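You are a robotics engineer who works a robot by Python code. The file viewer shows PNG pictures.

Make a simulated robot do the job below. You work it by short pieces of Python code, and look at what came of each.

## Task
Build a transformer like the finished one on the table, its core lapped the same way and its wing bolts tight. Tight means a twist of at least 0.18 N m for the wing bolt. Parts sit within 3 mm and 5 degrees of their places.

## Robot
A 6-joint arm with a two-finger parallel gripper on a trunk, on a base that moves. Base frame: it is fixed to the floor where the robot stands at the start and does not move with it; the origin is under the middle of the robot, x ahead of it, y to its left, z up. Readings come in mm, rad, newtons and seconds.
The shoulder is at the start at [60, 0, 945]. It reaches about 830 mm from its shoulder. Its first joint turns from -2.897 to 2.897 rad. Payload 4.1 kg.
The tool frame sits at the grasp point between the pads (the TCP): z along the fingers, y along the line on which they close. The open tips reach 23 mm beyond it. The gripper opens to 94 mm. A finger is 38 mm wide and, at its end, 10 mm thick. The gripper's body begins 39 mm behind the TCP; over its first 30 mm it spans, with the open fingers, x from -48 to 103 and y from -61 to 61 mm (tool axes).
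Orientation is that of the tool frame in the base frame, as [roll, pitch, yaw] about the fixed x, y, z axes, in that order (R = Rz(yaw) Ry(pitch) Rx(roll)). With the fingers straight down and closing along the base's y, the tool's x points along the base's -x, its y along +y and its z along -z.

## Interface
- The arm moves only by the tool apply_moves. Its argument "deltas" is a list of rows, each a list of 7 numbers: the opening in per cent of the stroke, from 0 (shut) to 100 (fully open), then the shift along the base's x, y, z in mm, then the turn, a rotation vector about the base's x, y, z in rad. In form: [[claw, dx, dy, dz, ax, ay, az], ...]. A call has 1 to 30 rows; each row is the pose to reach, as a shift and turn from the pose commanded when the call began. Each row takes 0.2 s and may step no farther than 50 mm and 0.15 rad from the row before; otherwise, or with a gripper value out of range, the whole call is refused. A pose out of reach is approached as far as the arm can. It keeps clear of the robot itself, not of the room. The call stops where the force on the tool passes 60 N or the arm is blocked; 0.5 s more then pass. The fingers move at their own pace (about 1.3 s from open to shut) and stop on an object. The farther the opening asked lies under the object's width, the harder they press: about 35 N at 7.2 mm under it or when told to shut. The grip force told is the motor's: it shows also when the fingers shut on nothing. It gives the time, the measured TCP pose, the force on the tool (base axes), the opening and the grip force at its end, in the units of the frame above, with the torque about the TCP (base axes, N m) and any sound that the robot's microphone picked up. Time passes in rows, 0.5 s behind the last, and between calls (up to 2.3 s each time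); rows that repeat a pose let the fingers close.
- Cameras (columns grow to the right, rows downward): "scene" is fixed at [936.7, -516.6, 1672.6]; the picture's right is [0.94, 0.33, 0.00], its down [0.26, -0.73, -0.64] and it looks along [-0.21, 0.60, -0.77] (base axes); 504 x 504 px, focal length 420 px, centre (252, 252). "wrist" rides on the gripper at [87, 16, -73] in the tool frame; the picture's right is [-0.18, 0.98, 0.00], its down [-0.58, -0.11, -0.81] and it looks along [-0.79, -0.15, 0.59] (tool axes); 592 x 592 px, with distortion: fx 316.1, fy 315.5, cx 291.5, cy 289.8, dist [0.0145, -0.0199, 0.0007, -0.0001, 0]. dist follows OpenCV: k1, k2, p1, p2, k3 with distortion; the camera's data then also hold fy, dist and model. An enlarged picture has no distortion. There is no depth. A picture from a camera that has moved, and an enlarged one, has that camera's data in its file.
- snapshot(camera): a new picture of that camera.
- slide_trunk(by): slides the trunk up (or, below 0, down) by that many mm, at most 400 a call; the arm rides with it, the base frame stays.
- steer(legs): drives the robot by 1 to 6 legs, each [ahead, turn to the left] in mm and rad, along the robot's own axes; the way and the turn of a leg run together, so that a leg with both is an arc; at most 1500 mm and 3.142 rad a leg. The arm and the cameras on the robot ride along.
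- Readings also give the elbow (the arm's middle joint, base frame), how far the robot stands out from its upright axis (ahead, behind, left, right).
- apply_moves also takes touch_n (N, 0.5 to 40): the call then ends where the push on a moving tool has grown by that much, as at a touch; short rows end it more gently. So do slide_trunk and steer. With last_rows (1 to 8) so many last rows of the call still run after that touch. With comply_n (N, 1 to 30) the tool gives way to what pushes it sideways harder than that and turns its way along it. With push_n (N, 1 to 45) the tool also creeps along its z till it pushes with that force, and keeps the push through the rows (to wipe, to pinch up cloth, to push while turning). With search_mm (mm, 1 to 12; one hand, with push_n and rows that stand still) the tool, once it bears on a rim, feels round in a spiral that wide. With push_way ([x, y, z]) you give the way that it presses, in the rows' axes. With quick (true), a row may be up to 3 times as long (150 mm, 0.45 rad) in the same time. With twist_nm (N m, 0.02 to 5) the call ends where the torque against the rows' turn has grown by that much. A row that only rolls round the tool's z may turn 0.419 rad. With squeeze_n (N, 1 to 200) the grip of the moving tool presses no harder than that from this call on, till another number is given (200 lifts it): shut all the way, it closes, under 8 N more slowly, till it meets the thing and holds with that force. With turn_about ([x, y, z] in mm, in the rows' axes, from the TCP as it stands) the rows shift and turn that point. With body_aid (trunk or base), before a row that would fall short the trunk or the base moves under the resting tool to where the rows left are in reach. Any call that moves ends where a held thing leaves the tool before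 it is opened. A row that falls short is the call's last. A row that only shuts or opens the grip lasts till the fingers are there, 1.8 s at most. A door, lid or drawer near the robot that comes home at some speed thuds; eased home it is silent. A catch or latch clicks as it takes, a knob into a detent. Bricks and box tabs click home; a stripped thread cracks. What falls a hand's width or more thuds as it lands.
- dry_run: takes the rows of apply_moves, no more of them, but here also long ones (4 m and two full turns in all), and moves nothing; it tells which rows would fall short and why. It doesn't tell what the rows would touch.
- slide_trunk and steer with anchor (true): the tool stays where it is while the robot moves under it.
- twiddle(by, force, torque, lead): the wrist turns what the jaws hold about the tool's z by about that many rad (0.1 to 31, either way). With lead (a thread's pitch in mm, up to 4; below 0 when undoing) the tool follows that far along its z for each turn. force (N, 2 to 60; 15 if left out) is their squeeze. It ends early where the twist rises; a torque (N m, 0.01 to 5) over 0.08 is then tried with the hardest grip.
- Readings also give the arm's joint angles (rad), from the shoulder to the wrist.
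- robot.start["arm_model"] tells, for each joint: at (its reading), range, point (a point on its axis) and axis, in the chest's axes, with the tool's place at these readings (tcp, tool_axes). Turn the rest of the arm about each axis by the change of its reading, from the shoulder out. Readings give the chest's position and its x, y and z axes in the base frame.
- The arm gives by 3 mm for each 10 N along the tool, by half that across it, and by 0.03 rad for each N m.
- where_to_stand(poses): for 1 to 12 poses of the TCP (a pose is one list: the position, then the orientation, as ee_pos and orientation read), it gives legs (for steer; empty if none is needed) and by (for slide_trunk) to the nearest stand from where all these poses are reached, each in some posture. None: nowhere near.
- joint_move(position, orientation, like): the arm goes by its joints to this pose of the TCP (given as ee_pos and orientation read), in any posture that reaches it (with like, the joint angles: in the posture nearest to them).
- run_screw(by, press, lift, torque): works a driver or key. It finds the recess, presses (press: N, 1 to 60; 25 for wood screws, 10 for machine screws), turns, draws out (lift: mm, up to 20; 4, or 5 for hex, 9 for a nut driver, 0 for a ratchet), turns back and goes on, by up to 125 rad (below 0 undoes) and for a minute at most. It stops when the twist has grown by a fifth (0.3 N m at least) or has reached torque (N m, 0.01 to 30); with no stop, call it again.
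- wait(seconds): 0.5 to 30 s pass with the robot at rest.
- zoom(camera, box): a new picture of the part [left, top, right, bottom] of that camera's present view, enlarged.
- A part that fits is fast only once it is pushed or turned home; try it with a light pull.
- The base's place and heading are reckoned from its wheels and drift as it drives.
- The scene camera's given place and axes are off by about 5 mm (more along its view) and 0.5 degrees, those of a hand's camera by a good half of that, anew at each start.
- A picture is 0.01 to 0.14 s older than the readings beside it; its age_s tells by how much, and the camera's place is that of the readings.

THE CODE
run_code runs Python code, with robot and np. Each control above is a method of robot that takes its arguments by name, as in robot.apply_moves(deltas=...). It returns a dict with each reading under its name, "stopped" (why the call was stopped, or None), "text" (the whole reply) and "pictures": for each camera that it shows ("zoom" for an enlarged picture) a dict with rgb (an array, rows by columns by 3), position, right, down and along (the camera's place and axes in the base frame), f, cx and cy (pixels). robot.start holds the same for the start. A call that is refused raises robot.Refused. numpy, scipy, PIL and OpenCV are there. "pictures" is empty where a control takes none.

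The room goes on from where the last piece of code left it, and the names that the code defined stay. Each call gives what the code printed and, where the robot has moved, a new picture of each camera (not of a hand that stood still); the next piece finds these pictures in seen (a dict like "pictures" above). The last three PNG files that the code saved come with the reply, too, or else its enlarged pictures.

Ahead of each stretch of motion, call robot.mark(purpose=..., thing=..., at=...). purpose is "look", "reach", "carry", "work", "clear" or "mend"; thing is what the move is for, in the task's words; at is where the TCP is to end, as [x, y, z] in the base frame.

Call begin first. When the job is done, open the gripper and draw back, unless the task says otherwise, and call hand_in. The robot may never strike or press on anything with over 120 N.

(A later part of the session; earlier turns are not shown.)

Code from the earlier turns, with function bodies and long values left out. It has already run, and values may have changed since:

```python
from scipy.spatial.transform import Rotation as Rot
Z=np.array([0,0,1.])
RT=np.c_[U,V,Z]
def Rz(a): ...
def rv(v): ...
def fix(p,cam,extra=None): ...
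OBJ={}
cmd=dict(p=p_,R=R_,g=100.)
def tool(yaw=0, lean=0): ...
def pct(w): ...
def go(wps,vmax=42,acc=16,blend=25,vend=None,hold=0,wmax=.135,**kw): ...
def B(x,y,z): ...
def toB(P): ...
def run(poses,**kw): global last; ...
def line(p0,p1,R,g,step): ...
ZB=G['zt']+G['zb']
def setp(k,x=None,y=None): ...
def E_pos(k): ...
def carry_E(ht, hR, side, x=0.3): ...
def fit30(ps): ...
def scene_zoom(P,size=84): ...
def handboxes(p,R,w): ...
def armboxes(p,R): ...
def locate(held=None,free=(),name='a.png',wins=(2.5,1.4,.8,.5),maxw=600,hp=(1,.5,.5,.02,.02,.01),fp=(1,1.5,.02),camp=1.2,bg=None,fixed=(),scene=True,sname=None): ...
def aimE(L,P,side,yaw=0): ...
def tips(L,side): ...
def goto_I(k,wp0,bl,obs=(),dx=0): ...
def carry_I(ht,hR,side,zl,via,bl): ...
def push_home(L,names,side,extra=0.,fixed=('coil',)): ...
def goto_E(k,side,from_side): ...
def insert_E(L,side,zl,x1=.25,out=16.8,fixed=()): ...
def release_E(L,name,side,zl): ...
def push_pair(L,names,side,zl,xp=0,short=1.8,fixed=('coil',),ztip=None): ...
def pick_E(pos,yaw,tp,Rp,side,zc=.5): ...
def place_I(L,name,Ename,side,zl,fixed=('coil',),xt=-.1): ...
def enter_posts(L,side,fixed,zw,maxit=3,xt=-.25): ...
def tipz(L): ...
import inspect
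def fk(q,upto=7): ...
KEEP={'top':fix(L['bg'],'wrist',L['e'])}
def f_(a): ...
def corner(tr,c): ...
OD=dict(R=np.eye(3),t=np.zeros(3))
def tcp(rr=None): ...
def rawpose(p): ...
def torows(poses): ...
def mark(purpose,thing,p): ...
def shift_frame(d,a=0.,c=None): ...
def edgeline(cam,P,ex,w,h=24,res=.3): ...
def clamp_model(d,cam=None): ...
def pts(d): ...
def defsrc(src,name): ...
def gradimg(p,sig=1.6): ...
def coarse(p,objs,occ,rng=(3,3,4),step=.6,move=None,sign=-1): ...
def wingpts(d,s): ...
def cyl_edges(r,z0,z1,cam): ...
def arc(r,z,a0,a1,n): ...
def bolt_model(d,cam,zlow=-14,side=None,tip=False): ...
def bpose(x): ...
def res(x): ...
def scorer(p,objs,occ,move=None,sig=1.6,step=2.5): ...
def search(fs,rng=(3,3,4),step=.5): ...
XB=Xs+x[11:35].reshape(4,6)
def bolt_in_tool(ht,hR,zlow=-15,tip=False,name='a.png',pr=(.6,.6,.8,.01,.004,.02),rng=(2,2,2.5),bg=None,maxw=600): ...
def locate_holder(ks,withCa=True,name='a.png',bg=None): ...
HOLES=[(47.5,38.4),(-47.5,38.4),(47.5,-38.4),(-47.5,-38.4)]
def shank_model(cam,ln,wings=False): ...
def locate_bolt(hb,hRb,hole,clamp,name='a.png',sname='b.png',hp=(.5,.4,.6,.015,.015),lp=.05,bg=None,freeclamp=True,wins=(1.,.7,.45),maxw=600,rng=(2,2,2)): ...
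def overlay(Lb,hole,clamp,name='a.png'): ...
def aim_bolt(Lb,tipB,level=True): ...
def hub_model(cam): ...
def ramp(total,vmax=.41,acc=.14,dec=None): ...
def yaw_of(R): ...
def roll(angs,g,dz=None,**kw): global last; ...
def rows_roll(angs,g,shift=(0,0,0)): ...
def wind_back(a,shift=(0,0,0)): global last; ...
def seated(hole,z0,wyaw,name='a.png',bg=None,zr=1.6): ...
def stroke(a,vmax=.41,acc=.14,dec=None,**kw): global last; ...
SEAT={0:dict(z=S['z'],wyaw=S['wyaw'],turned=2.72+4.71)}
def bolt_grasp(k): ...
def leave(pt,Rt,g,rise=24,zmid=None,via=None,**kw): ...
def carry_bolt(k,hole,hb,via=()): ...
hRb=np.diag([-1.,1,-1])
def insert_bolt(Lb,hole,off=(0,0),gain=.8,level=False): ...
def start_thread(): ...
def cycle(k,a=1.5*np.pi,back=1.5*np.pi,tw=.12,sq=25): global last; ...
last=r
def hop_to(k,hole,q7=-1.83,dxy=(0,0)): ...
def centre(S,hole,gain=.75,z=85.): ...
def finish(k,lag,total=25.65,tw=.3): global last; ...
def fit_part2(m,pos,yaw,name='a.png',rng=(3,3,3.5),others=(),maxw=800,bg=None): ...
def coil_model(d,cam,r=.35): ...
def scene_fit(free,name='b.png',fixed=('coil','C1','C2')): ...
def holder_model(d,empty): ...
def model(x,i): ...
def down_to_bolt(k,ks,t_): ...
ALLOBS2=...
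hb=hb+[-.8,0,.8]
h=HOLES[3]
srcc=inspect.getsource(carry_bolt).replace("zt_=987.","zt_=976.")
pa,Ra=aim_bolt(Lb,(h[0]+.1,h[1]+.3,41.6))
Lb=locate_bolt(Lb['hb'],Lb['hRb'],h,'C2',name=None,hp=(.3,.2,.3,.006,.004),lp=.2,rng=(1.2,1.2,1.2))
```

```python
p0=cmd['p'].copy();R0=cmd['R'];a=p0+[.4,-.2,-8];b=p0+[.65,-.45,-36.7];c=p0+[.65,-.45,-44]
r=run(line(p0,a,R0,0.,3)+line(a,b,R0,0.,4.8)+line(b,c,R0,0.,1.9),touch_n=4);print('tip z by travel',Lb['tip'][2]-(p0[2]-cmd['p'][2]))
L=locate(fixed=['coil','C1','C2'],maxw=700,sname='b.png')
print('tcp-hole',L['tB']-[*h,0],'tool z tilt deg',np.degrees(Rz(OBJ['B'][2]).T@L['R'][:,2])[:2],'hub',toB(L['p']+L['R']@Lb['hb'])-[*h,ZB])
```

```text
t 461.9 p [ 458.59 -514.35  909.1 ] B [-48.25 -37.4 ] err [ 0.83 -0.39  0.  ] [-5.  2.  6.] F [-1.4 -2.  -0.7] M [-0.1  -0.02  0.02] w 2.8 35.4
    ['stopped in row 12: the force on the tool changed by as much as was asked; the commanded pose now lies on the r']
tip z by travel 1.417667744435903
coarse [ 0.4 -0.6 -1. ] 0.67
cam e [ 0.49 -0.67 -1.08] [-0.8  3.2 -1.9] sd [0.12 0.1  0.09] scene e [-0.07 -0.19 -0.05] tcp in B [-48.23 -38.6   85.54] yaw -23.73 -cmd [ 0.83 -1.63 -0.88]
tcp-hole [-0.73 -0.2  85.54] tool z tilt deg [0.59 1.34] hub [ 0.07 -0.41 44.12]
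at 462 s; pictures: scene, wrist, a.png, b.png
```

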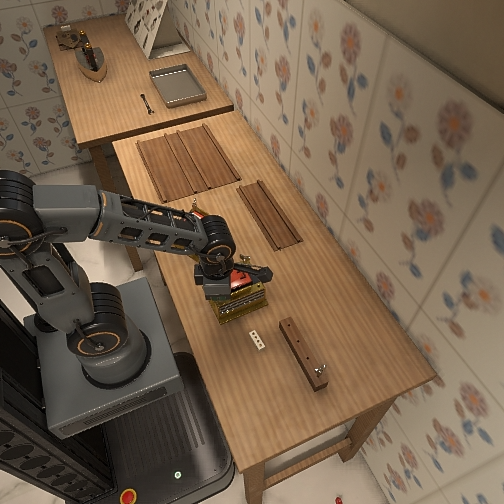

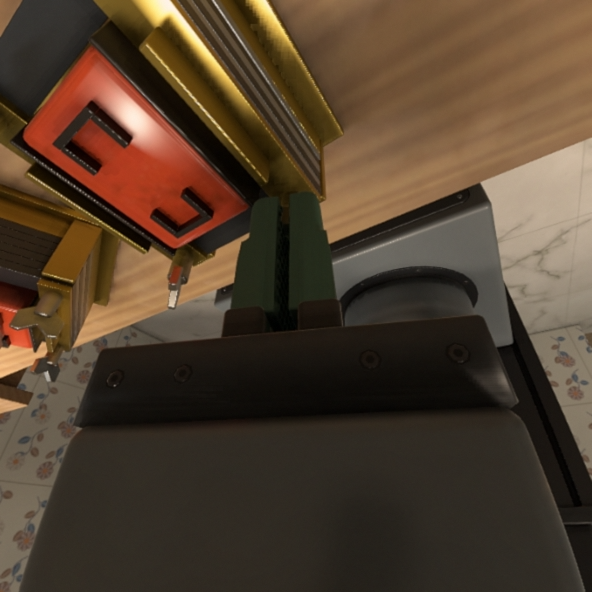

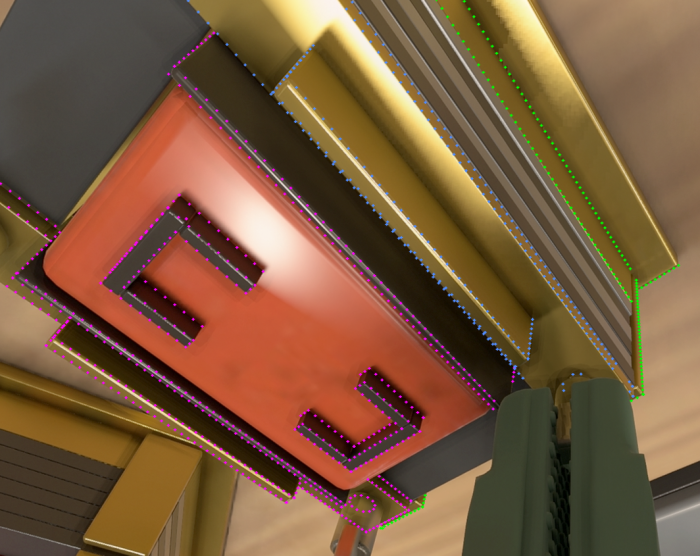

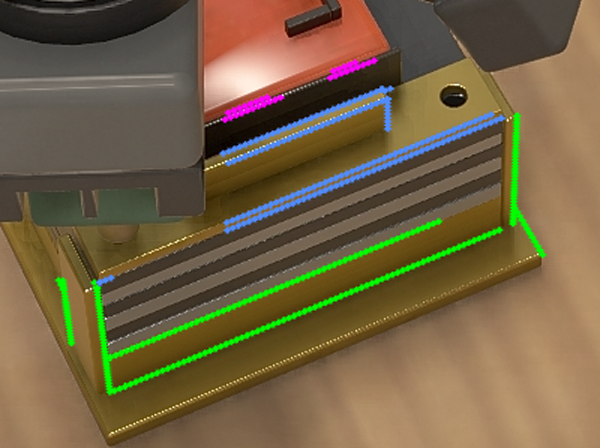

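```python
mark('work','wing bolt',B(*h,ZB+85))
def upright():
    Rv=tool(yaw_of(cmd['R']));F=OD['R']@RT.T@np.array(last['contact_force'])
    pv=cmd['p']+(cmd['R'][:,2]-Rv[:,2])*18+F*[.1,.1,0]
    run([((cmd['p']+pv)/2,rv(Rot.from_matrix(Rv@cmd['R'].T).as_rotvec()/2)@cmd['R'],0.),(pv,Rv,0.)])
upright()
tn,r=start_thread();SEAT[3]=dict(turned=tn,wyaw=yaw_of(tcp()[1])+.004)
assert not r['stopped']
F=OD['R']@RT.T@np.array(r['contact_force']);cmd['p'][2]=tcp()[0][2]-.3*F[2]
L=locate(fixed=['coil','C1','C2'],maxw=700,sname='b.png');print('tcp-hole',L['tB']-[*h,0])
```

```text
t 462.5 p [ 458.04 -514.93  908.  ] B [-48.83 -37.95] err [ 0.18 -1.28 -1.11] [-2. -4.  8.] F [0.4 0.2 0.5] M [ 0.01  0.02 -0.03] w 2.8 35.5
t 466.4 p [ 457.86 -516.    906.7 ] B [-49.06 -39.01] err [-0.   -2.35 -2.41] [4. 3. 7.] F [-1.7 -3.9  3. ] M [ 0.09 -0.01 -0.01] w 2.7 35.1
   q7 -2.806 -> 2.845 dz -1.3
coarse [ 0.  -0.2  0.4] 0.66
cam e [ 0.29 -0.02  0.75] [-1.6  0.3  1.8] sd [0.12 0.09 0.1 ] scene e [-0.06 -0.16 -0.02] tcp in B [-48.18 -38.72  84.57] yaw 12.21 -cmd [ 0.77 -2.06  1.44]
tcp-hole [-0.68 -0.32 84.57]
at 466 s; pictures: scene, wrist, a.png, b.png
```

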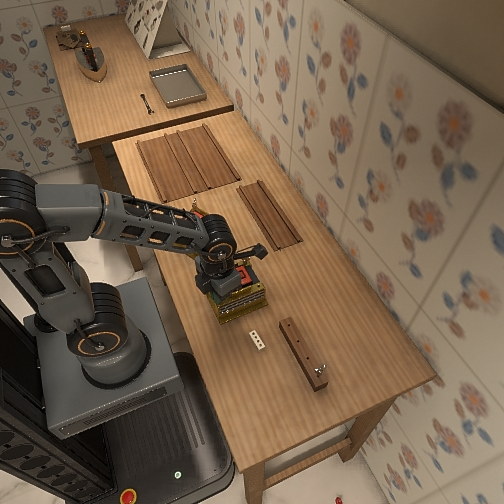

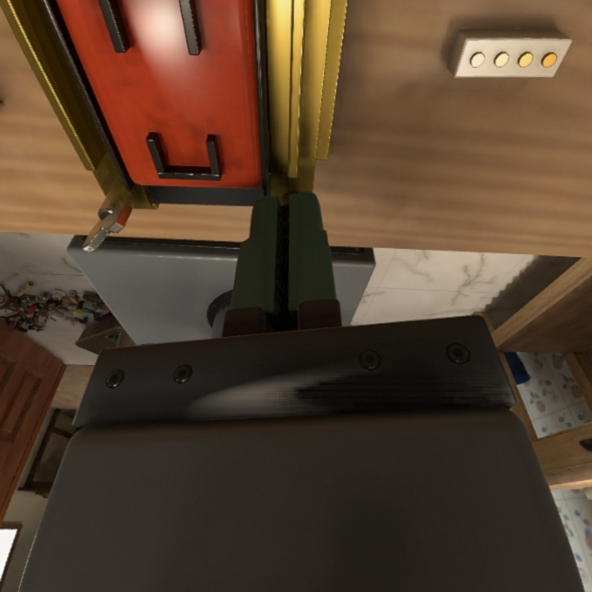

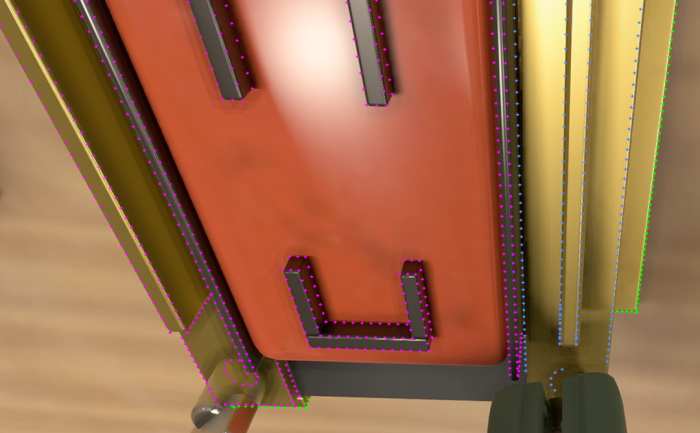

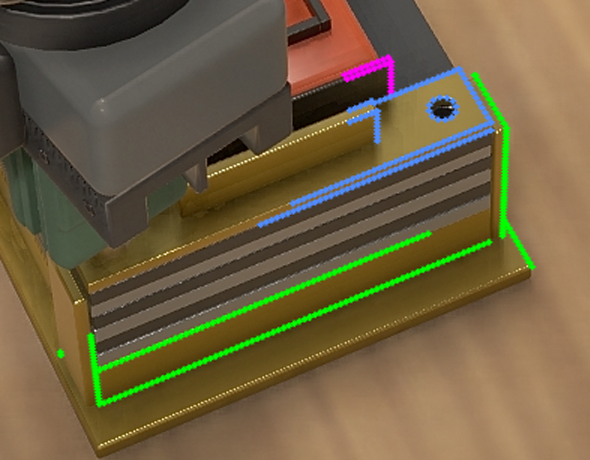

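```python
KEEP['term']=fix(L['bg'],'wrist',L['e']);SEAT[3]['z']=42.4
p0=cmd['p'].copy();R0=cmd['R'];y0=-last['joint angles'][6]-last['joint angles'][0]+.0166;mark('clear','wing bolt',p0+[0,0,24])
run([(p0,R0,pct(16))])
g_,Rg=bolt_grasp(3);hov=g_+[0,0,22];mark('reach','wing bolt',g_)
wps=[(p0+[0,0,26],R0,pct(16)),((p0+hov)/2*[1,1,0]+[0,0,938],tool(y0/2),pct(16)),(hov+[-4,8,18],Rg,pct(16)),(hov,Rg,pct(16))]
go(wps,blend=[10,40,10],vend=9,wmax=.148)
t_,R_=locate_holder([3],withCa=False,name=None);print(t_-hov)
hb=down_to_bolt(3,[3],t_)
```

```text
t 467.5 p [ 457.86 -516.    906.6 ] B [-49.06 -39.01] err [-0.   -2.35  0.8 ] [8. 5. 4.] F [-0.1 -0.2 -0.4] M [-0.01 -0.03 -0.04] w 15.6 0.0
    ['mean force: [0.72, -0.25, 0.19]']
t 472.9 p [ 588.55 -749.73  911.3 ] B [  69.66 -279.05] err [ 1.43 -0.07 -0.54] [-1.  3.  3.] F [-0.  -0.8  0.6] M [-0.01  0.01  0.  ] w 15.6 0.1
e [-0.   -0.74  0.77] [ 0.6 -0.2 -1.7] sd [0.24 0.19 0.19] tcp [ 587.42 -751.08  911.54] tilt mrad [0.1 2.8 0.5] score 0.73
[ 0.3  -1.42 -0.31]
t 474.0 p [ 588.26 -749.32  888.8 ] B [  69.39 -278.62] err [ 1.35 -0.67 -1.35] [-3.  3. -0.] F [ 0.6 -0.3 -1.3] M [-0.04  0.02  0.02] w 15.6 0.0
e [-1.29 -2.73  0.72] [ 0.2  0.  -0.2] sd [0.22 0.19 0.18] tcp [ 587.46 -750.25  890.14] tilt mrad [-1.3  3.5 -1.2] score 0.73
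[ 0.34 -0.59  0.3 ] [ 0.18  0.34 42.72] [ 0.26  0.31 18.72]
at 474 s; pictures: scene, wrist, a.png
```

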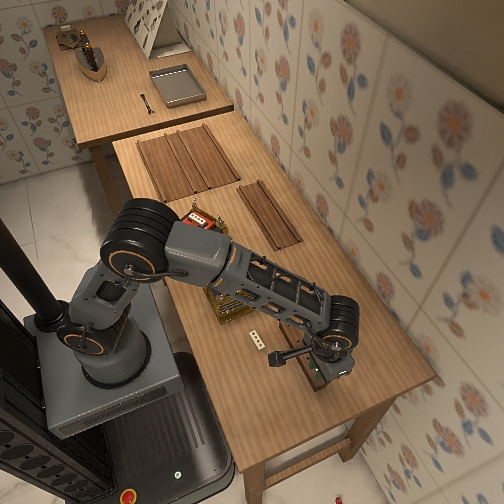

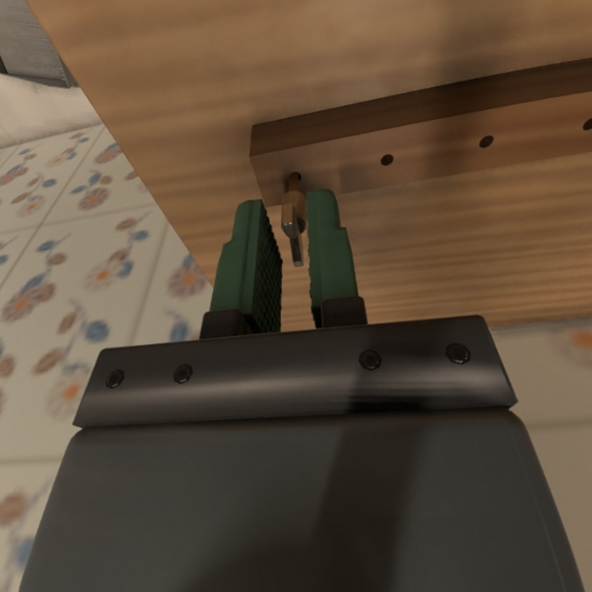

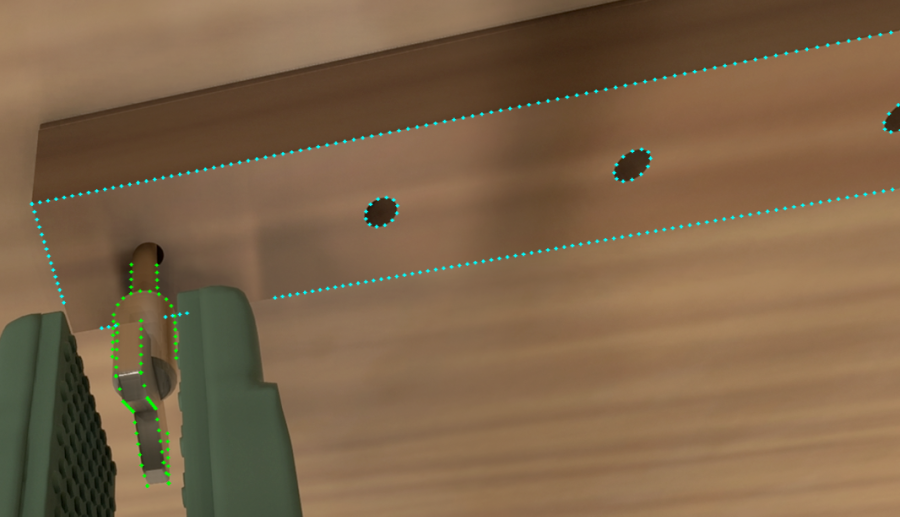

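```python
ALLOBS2=np.array([p for p in ALLOBS2 if p[1]>-700])
srcc=srcc.replace("def carry_bolt(k,hole,hb,via=()):","def carry_bolt(k,hole,hb,dv=0):").replace("run([(cmd['p'],cmd['R'],0.)])","pc=cmd['p']+[0,dv,0];run([(pc,cmd['R'],pct(12)),(pc,cmd['R'],0.)])");defsrc(srcc,'carry_bolt')
hb[1]=0;h=HOLES[2]
carry_bolt(3,h,hb,.6)
Lb=locate_bolt(hb,hRb,h,'C2',name=None,lp=.2,wins=(1.4,1,.7,.45));overlay(Lb,h,'C2')
```

```text
t 475.0 p [ 588.47 -749.24  888.8 ] B [  69.6  -278.55] err [ 1.56 -1.2  -1.35] [-0.  2.  7.] F [-0.1 -0.1  0.2] M [0.04 0.02 0.  ] w 2.6 35.2
t 475.9 p [ 588.6  -748.81  903.6 ] B [  69.75 -278.13] err [ 1.68 -0.56 -0.55] [-1.  2.  7.] F [ 0.2  0.1 -0.3] M [-0.02 -0.04  0.02] w 2.6 35.2
24 tip clearance 14.8
t 480.9 p [ 555.29 -511.7   954.5 ] B [ 48.46 -39.64] err [ 1.02 -1.19 -0.89] [ 0. -1.  9.] F [ 0.2 -1.  -0.3] M [ 0.   -0.01  0.01] w 2.6 34.9
[0.028, 0.016, 0.0, 2.04, 0.002, 1.086, -2.815]
coarse [ 0.2 -0.   1.8] 0.67 [-0.3  0.1 -0.1] 1.4 e [-0.61 -0.65  1.44] [ 0.3 -1.  -6.2] tcp [ 49.17 -39.94 132.49] -cmd [ 1.67 -1.54 -0.22]
in hand [ 0.32  0.07 42.51] tilt [ 0.15 -0.41] len 43.68 | clamp [  0.04 -37.72] 0.16
hub-hole [ 2.04 -1.67 89.99] tip-hole [ 1.92 -1.39 46.31] lean deg [ 0.17 -0.37] sd [0.11 0.08 0.16] [0.16 0.18]
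at 481 s; pictures: scene, wrist, a.png
```

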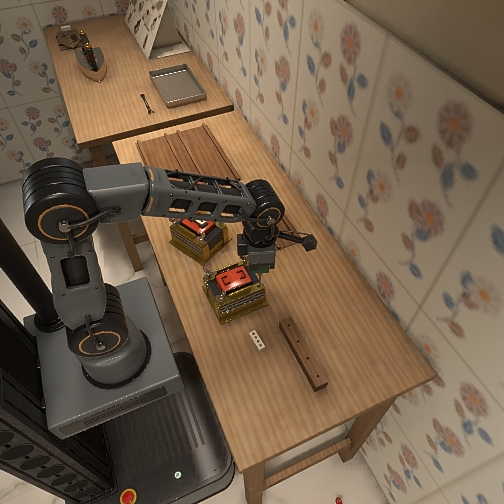

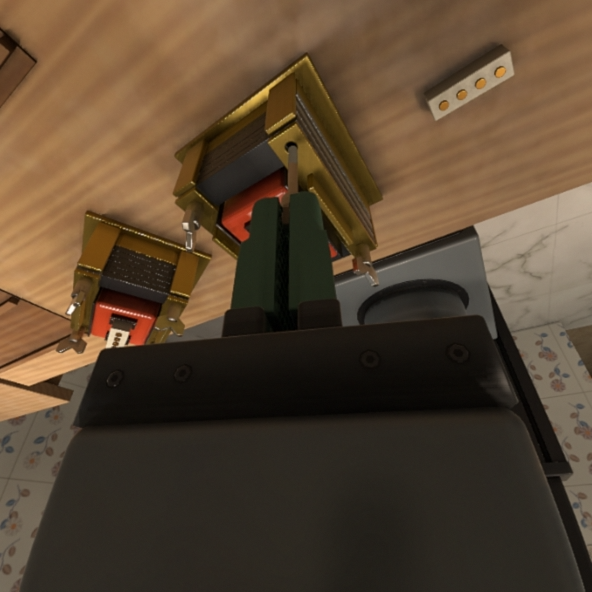

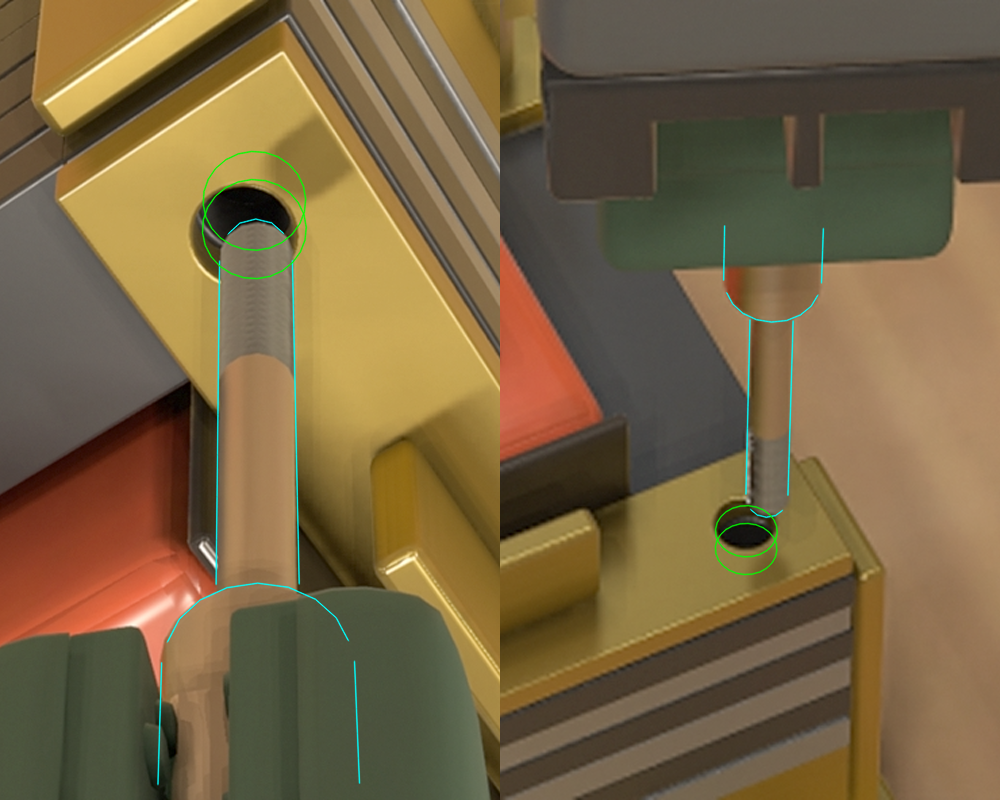

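```python
KEEP['term2']=fix(Lb['bg'],'wrist',Lb['e'])
pa,Ra=aim_bolt(Lb,(h[0]+.1,h[1]+.35,42.),level=False)
run(line(cmd['p'].copy(),pa,Ra,0.,2.6),touch_n=4)
Lb=locate_bolt(Lb['hb'],Lb['hRb'],h,'C2',name=None,hp=(.3,.2,.3,.006,.004),lp=.2,rng=(1.2,1.2,1.2));overlay(Lb,h,'C2')
```

```text
t 481.6 p [ 553.09 -509.07  950.2 ] B [ 46.4 -36.9] err [ 0.73 -0.2  -0.88] [-2. -0.  7.] F [0.7 1.2 0.4] M [ 0.04  0.   -0.01] w 2.6 34.5
coarse [ 1.  -0.5  1.5] 0.69 [-0.3  0.1 -0.4] 1.41 e [ 0.8  -0.36  1.06] [ 0.9 -1.5  1.3] tcp [ 47.43 -38.1  128.8 ] -cmd [ 1.74 -1.44  0.39]
in hand [ 0.13  0.11 42.85] tilt [ 0.08 -0.02] len 43.7 | clamp [  0.06 -37.72] 0.18
hub-hole [ 0.11  0.18 85.95] tip-hole [-0.03  0.51 42.25] lean deg [ 0.17 -0.43] sd [0.09 0.07 0.14] [0.14 0.14]
at 482 s; pictures: scene, wrist, a.png
```

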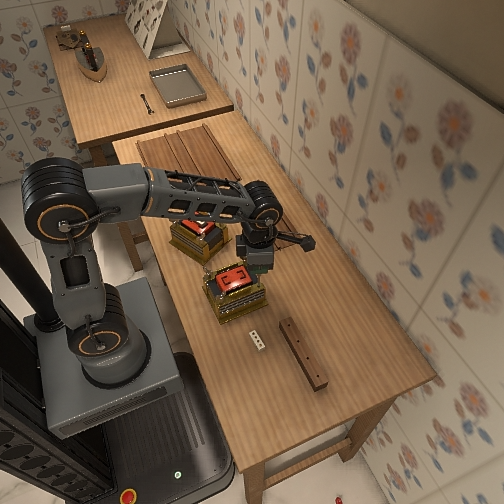

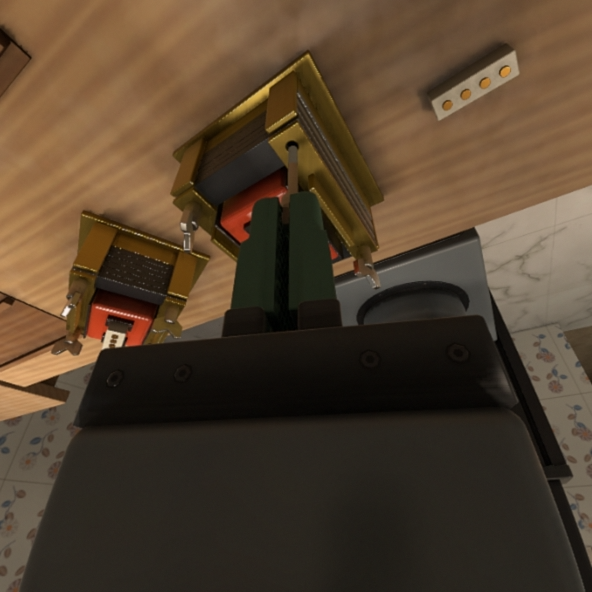

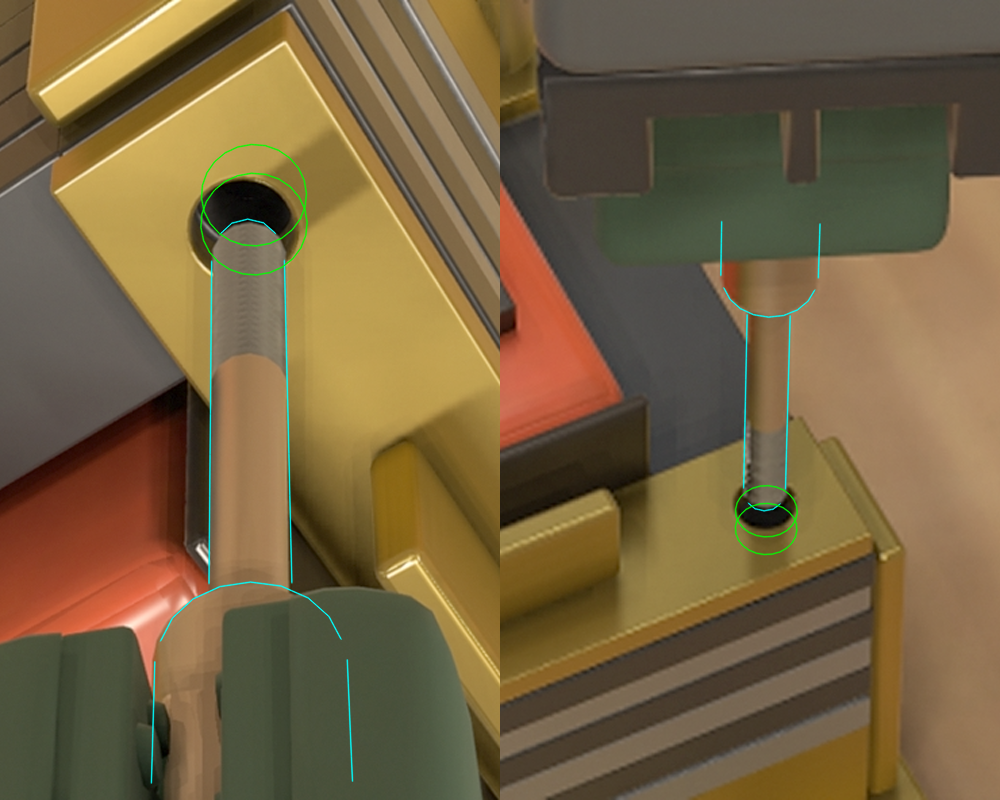

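```python
p0=cmd['p'].copy();R0=cmd['R'];a=p0+[.1,0,-8];b=p0+[.3,-.2,-38.2];c=p0+[.3,-.2,-45.5]
r=run(line(p0,a,R0,0.,3)+line(a,b,R0,0.,4.8)+line(b,c,R0,0.,1.9),touch_n=4);print('tip z by travel',Lb['tip'][2]-(p0[2]-cmd['p'][2]))
L=locate(fixed=['coil','C1','C2'],maxw=700,sname='b.png')
print('tcp-hole',L['tB']-[*h,0],'tool z tilt deg',np.degrees(Rz(OBJ['B'][2]).T@L['R'][:,2])[:2],'hub',toB(L['p']+L['R']@Lb['hb'])-[*h,ZB])
```

```text
t 484.9 p [ 552.54 -509.79  907.6 ] B [ 45.82 -37.59] err [-0.12 -0.73  0.  ] [-2. -0.  7.] F [-0.3 -0.4  0.5] M [ 0.03 -0.01  0.03] w 2.6 34.3
    ['stopped in row 14: the force on the tool changed by as much as was asked; the commanded pose now lies on the r']
tip z by travel -1.23595238312123
coarse [ 0.6 -0.8  1.2] 0.6
cam e [ 0.55 -0.8   0.95] [ 0.2  1.  -0.1] sd [0.11 0.14 0.13] scene e [-0.15 -0.26 -0.02] tcp in B [ 47.45 -38.39  85.61] yaw -22.36 -cmd [ 1.47 -1.51  0.69]
tcp-hole [-0.05  0.01 85.61] tool z tilt deg [ 0.06 -0.05] hub [ 0.07 -0.18 42.76]
at 485 s; pictures: scene, wrist, a.png, b.png
```

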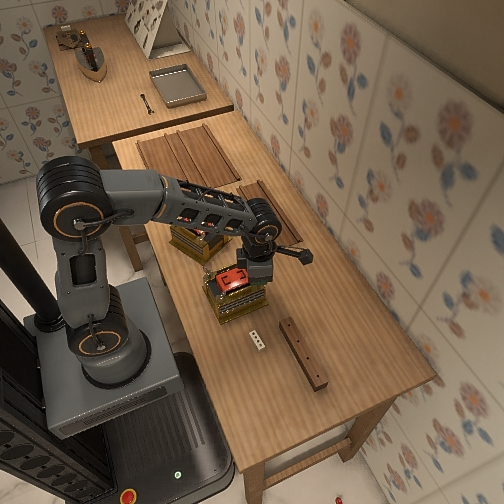

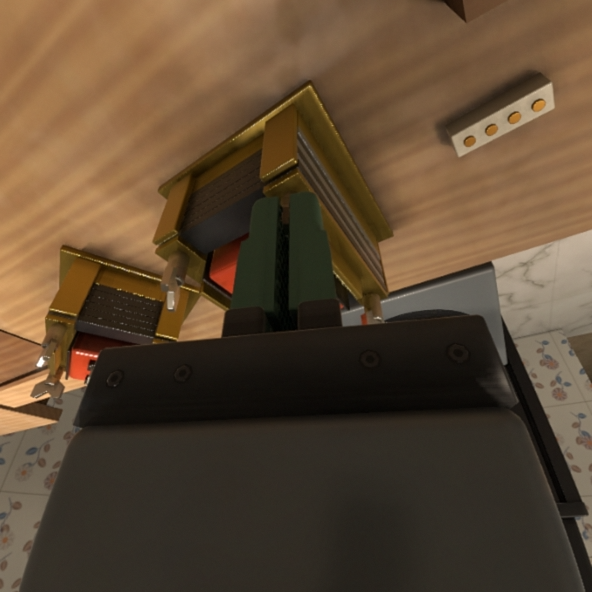

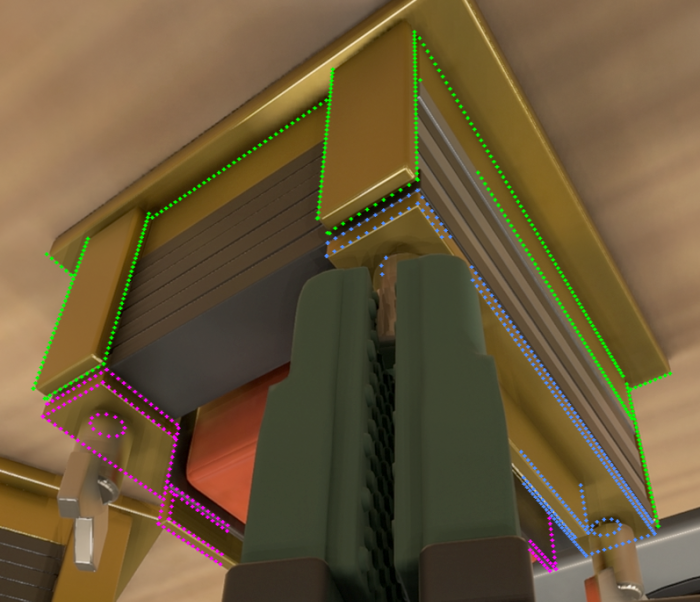

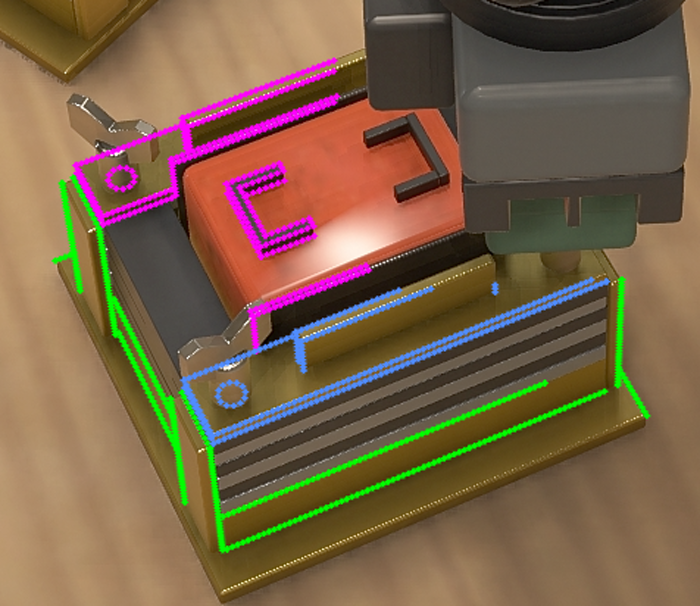

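```python
mark('work','wing bolt',B(*h,ZB+85));KEEP['term3']=fix(L['bg'],'wrist',L['e'])
tn,r=start_thread();SEAT[2]=dict(turned=tn);assert not r['stopped']
F=OD['R']@RT.T@np.array(r['contact_force']);cmd['p'][2]=tcp()[0][2]-.3*F[2]
def full_stroke(k,shift=(0,0,0),look=None):
    """wind right back, close on the flats (which turns the wings the last 32 degrees) and turn"""
    back=last['joint angles'][6]+2.85;r=wind_back(back,shift);lag=2*np.pi-back
    if look: S=seated(look,43.1-SEAT[k]['turned']*.1273,yaw_of(cmd['R'])+lag,zr=1.)
    q0=last['joint angles'][6];r=stroke(2.865-q0,twist_nm=.14,squeeze_n=200);SEAT[k]['turned']+=lag+r['joint angles'][6]-q0;print('turned',SEAT[k]['turned'])
    if r['stopped']: p_,R_=tcp();cmd.update(p=p_,R=R_)
    return r
r=full_stroke(2,(F[0]*.12,F[1]*.12,.3*F[2]+.5),look=h)
```

```text
t 488.9 p [ 553.94 -511.66  906.9 ] B [ 47.12 -39.53] err [ 1.28 -2.6  -0.7 ] [5. 3. 4.] F [-0.3 -3.3  2.7] M [ 0.02 -0.01 -0.05] w 2.5 35.1
   q7 -2.81 -> 2.845 dz -0.7
t 493.8 p [ 554.55 -510.73  907.  ] B [ 47.78 -38.63] err [ 1.93 -1.27 -0.4 ] [1. 5. 7.] F [0.8 0.1 0.7] M [0.02 0.01 0.02] w 31.8 0.0
   q7 -2.847
scores 0.71 0.74 hub z 42.08 +- 0.14 xy [0.06 0.01] tilt [-0.15  0.04] wing-tool deg 34.5 tcp-hole [ 0.72 -0.57 85.23] wing in tool [-0.73 -0.35 19.16]
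t 498.9 p [ 554.1  -509.61  906.6 ] B [ 47.38 -37.49] err [ 1.47 -0.15 -0.8 ] [ 2.  6. 12.] F [-0.1 -0.3 -0.1] M [0.09 0.22 0.  ] w 2.7 35.1
   q7 -2.847 -> 2.861 dz -0.4
turned 11.951185307179585
at 499 s; pictures: scene, wrist, a.png
```

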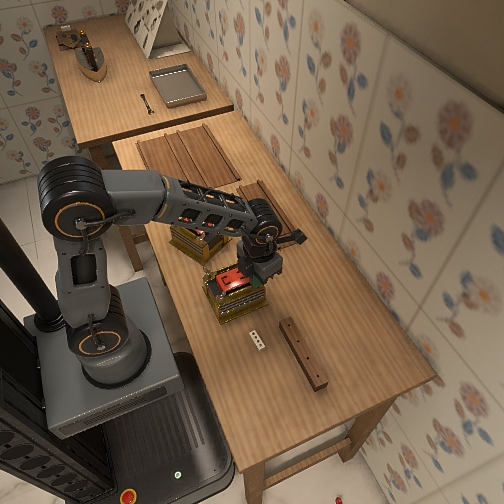

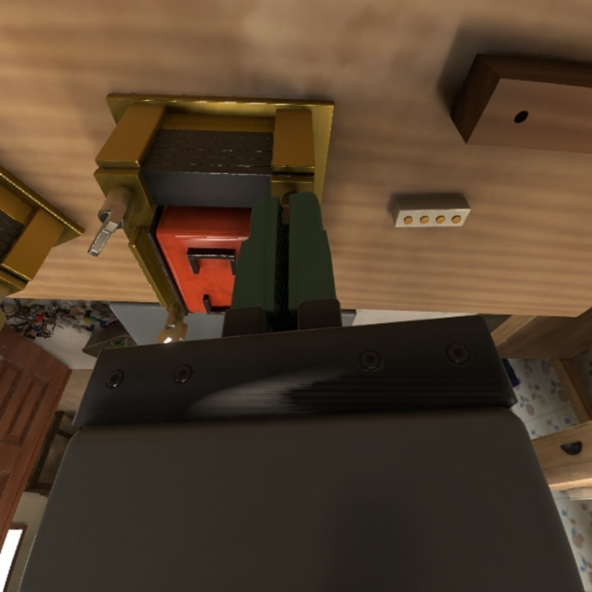

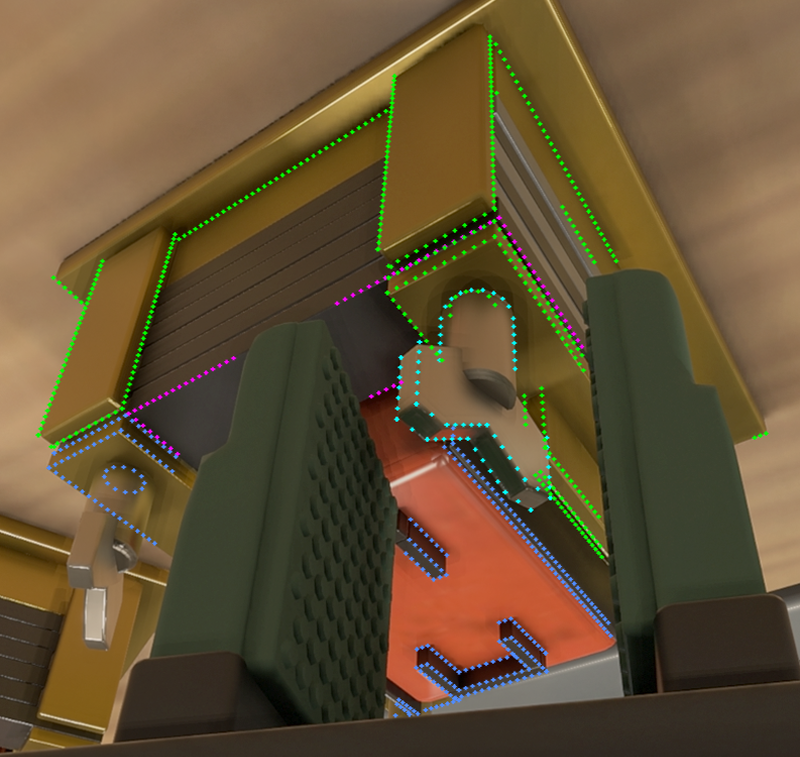

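```python
r=full_stroke(2);assert not r['stopped']
r=full_stroke(2,look=h)
```

```text
t 504.2 p [ 553.52 -509.06  907.1 ] B [ 46.82 -36.91] err [ 0.89  0.4  -0.3 ] [-2.  3.  6.] F [-0.1 -0.  -0.6] M [-0.01 -0.01  0.01] w 31.4 0.1
   q7 -2.841
t 509.6 p [ 553.83 -510.18  905.7 ] B [ 47.08 -38.05] err [ 1.21 -0.72 -1.7 ] [ 4.  3. 10.] F [-1.2 -0.8  0.6] M [ 0.1   0.03 -0.05] w 2.5 35.0
   q7 -2.841 -> 2.855 dz -1.4
turned 18.21937061435917
t 515.0 p [ 554.23 -509.46  906.8 ] B [ 47.52 -37.35] err [ 1.61 -0.01 -0.6 ] [ 1. -0.  8.] F [ 0.2 -1.2  0.4] M [-0.01 -0.04  0.02] w 31.7 0.1
   q7 -2.843
scores 0.71 0.69 hub z 40.51 +- 0.15 xy [0.06 0.01] tilt [-0.17  0.03] wing-tool deg 34.6 tcp-hole [ 0.29 -0.04 85.42] wing in tool [-0.24  0.04 20.91]
t 520.2 p [ 554.02 -509.4   905.4 ] B [ 47.31 -37.28] err [ 1.4   0.06 -2.  ] [7. 4. 5.] F [-0.7 -0.6  0.9] M [ 0.06 -0.01 -0.02] w 3.0 34.9
   q7 -2.843 -> 2.857 dz -1.4
turned 24.49755592153876
at 520 s; pictures: scene, wrist, a.png
```

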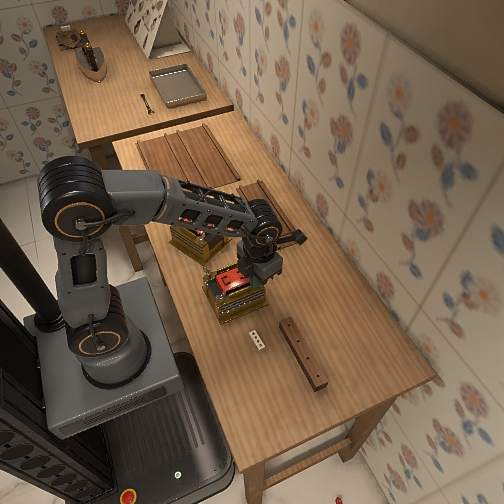

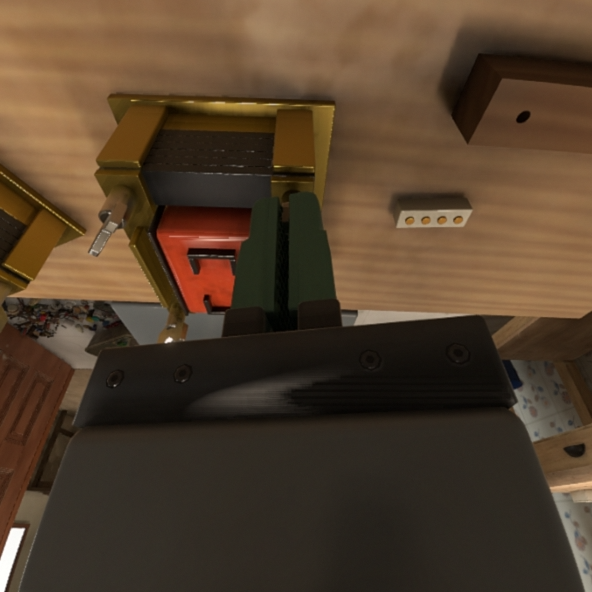

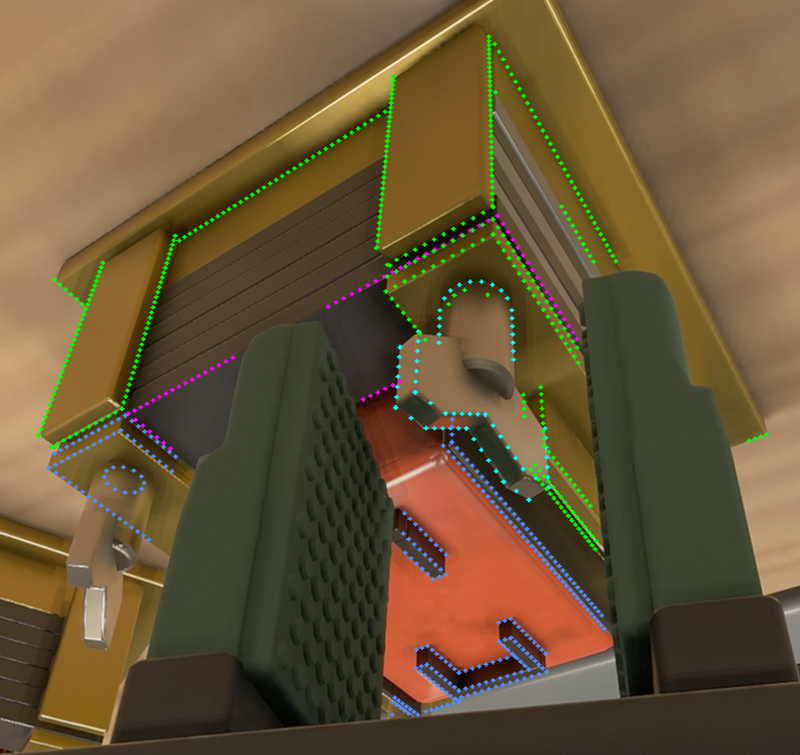

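```python
r=wind_back(np.pi)
r=finish(2,0.,total=25.85,tw=.34)
```

```text
t 524.1 p [ 554.11 -510.17  906.4 ] B [ 47.36 -38.05] err [ 1.49 -0.72 -1.  ] [0. 1. 7.] F [ 0.7 -0.1  0.2] M [0.   0.   0.02] w 31.5 0.1
   q7 -0.276
17 [0.09 0.11 0.11 0.1  0.1  0.09 0.09 0.08 0.08 0.07 0.07 0.07 0.06 0.06 0.06 0.05 0.05]
t 532.9 p [ 554.38 -509.74  906.2 ] B [ 47.66 -37.64] err [ 1.76 -0.28 -1.2 ] [-1.  6. 16.] F [ 0.1 -1.1  0.7] M [0.08 0.02 0.31] w 2.4 34.9
turned 25.84655592153876 q7 1.073
at 533 s; pictures: scene, wrist
```

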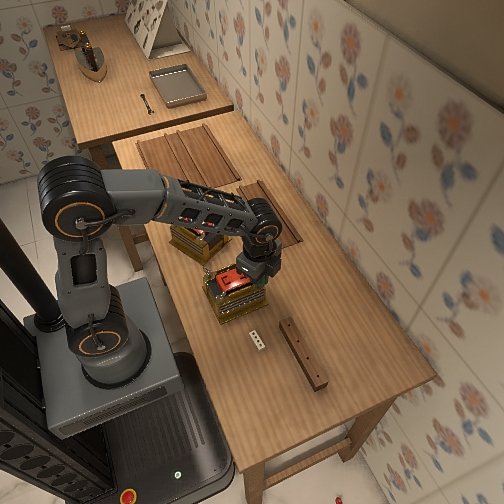

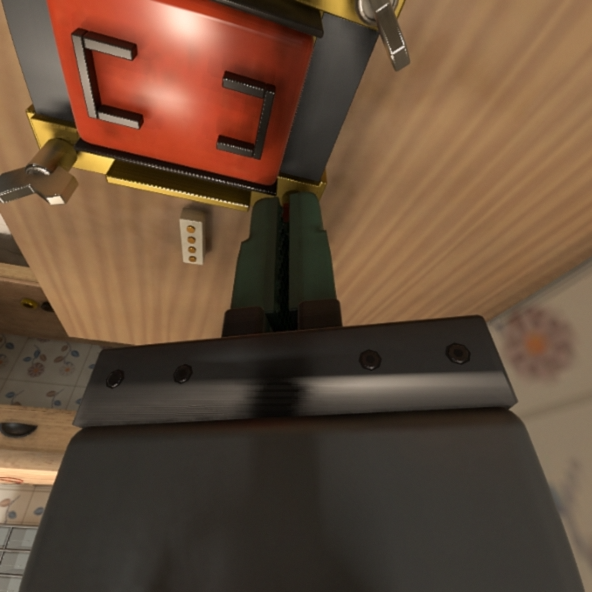

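```python
SEAT[2]['torque']=.31;SEAT[2]['wyaw']=yaw_of(tcp()[1])
h=HOLES[3];hop_to(3,h,q7=-.3,dxy=(-.6,1.3))
S=seated(h,42.3,SEAT[3]['wyaw'])
```

```text
t 533.6 p [ 554.38 -509.74  906.  ] B [ 47.66 -37.64] err [ 1.76 -0.28 -1.4 ] [-2.  4.  9.] F [-0.4  0.3 -0.1] M [ 0.02 -0.01 -0.01] w 19.6 0.0
    ['mean force: [0.03, -0.32, 0.12]']
t 537.0 p [ 460.14 -514.02  907.5 ] B [-46.69 -37.15] err [ 1.35 -0.01  0.03] [-1. -1.  6.] F [0.9 0.2 0.5] M [ 0.02 -0.03  0.  ] w 19.6 0.0
[0.042, -0.215, 0.0, 2.431, -0.002, 0.923, -0.291]
scores 0.65 0.71 hub z 41.92 +- 0.15 xy [-0.02 -0.06] tilt [-0.    0.13] wing-tool deg 0.1 tcp-hole [ 0.04  0.58 84.84] wing in tool [ 0.24 -0.58 18.93]
at 537 s; pictures: scene, wrist, a.png
```

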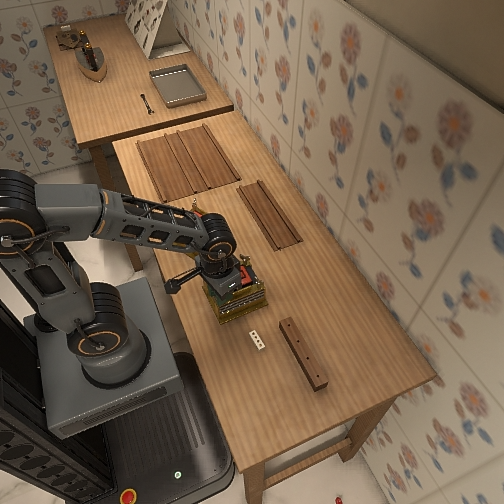

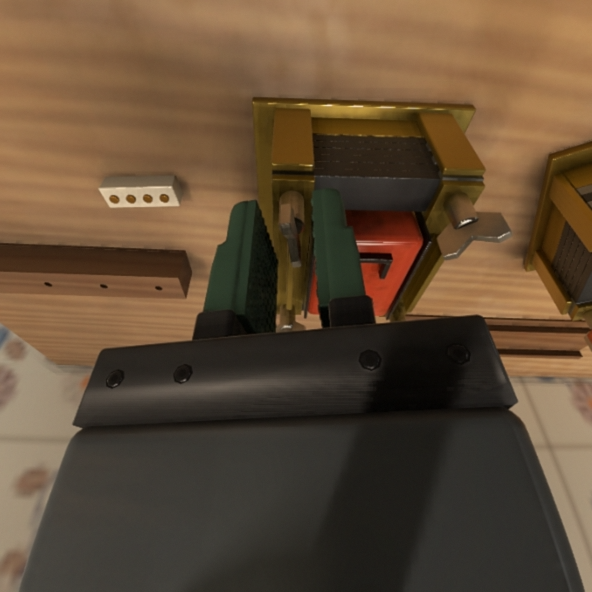

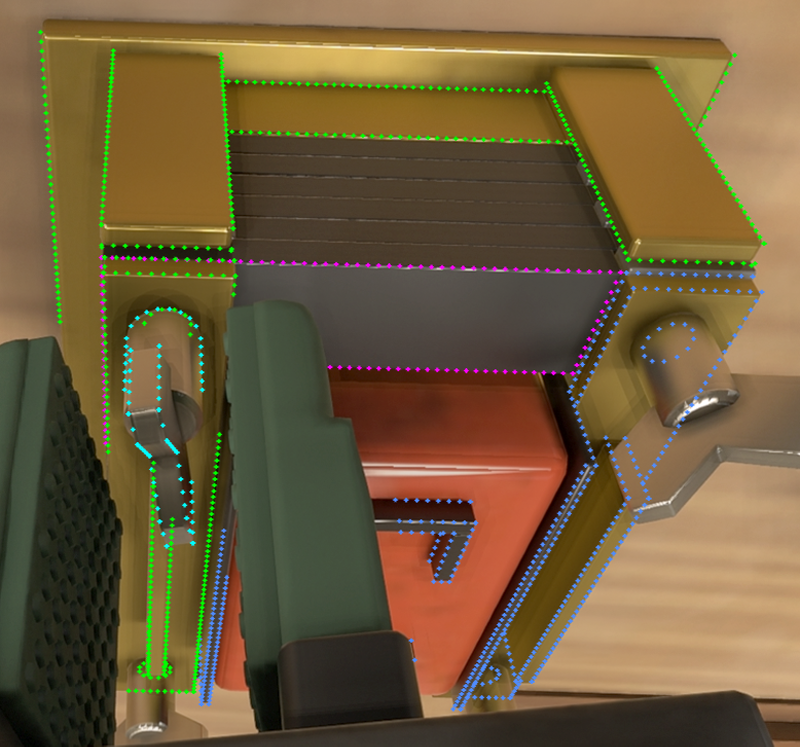

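```python
mark('work','wing bolt',B(*h,ZB+85));KEEP['term4']=fix(S['bg'],'wrist',S['e'])
q0=last['joint angles'][6];r=stroke(2.86-q0,twist_nm=.14,squeeze_n=200);SEAT[3]['turned']+=r['joint angles'][6]-q0;assert not r['stopped']
F=OD['R']@RT.T@np.array(r['contact_force'])
r=full_stroke(3,(F[0]*.1,F[1]*.1,.4));assert not r['stopped']
r=full_stroke(3,look=h)
```

```text
t 540.3 p [ 458.61 -515.2   907.9 ] B [-48.27 -38.25] err [-0.17 -1.19  0.43] [ 1.  4. -2.] F [-3.4 -1.7 -0.2] M [ 0.   -0.03  0.01] w 3.1 34.9
   q7 -0.291 -> 2.861 dz 0.4
t 545.1 p [ 459.19 -515.75  906.8 ] B [-47.71 -38.83] err [ 0.75 -1.56 -1.07] [ 0.  3. 12.] F [ 0.2 -0.6  1.1] M [-0.01 -0.   -0.02] w 32.0 0.1
   q7 -2.864
t 549.8 p [ 460.3  -514.73  907.8 ] B [-46.56 -37.86] err [ 1.85 -0.54 -0.07] [2. 2. 9.] F [-0.9  0.5  0.3] M [0.04 0.06 0.  ] w 2.8 35.1
   q7 -2.864 -> 2.868 dz 1.0
turned 15.107185307179586
t 554.5 p [ 460.63 -514.08  907.7 ] B [-46.19 -37.23] err [ 2.19  0.1  -0.17] [-1. -1.  6.] F [0.2 0.2 0.1] M [-0.02  0.01 -0.02] w 31.5 0.2
   q7 -2.845
scores 0.73 0.71 hub z 41.21 +- 0.15 xy [-0.08 -0.1 ] tilt [-0.   -0.04] wing-tool deg 32.7 tcp-hole [ 0.15  0.03 85.63] wing in tool [-0.19  0.17 20.42]
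t 559.7 p [ 459.12 -515.68  906.3 ] B [-47.78 -38.75] err [ 0.68 -1.5  -1.57] [2. 2. 1.] F [-0.5 -2.1  0.4] M [-0.04  0.01  0.02] w 2.7 35.1
   q7 -2.845 -> 2.866 dz -1.4
turned 21.383370614359173
at 560 s; pictures: scene, wrist, a.png
```

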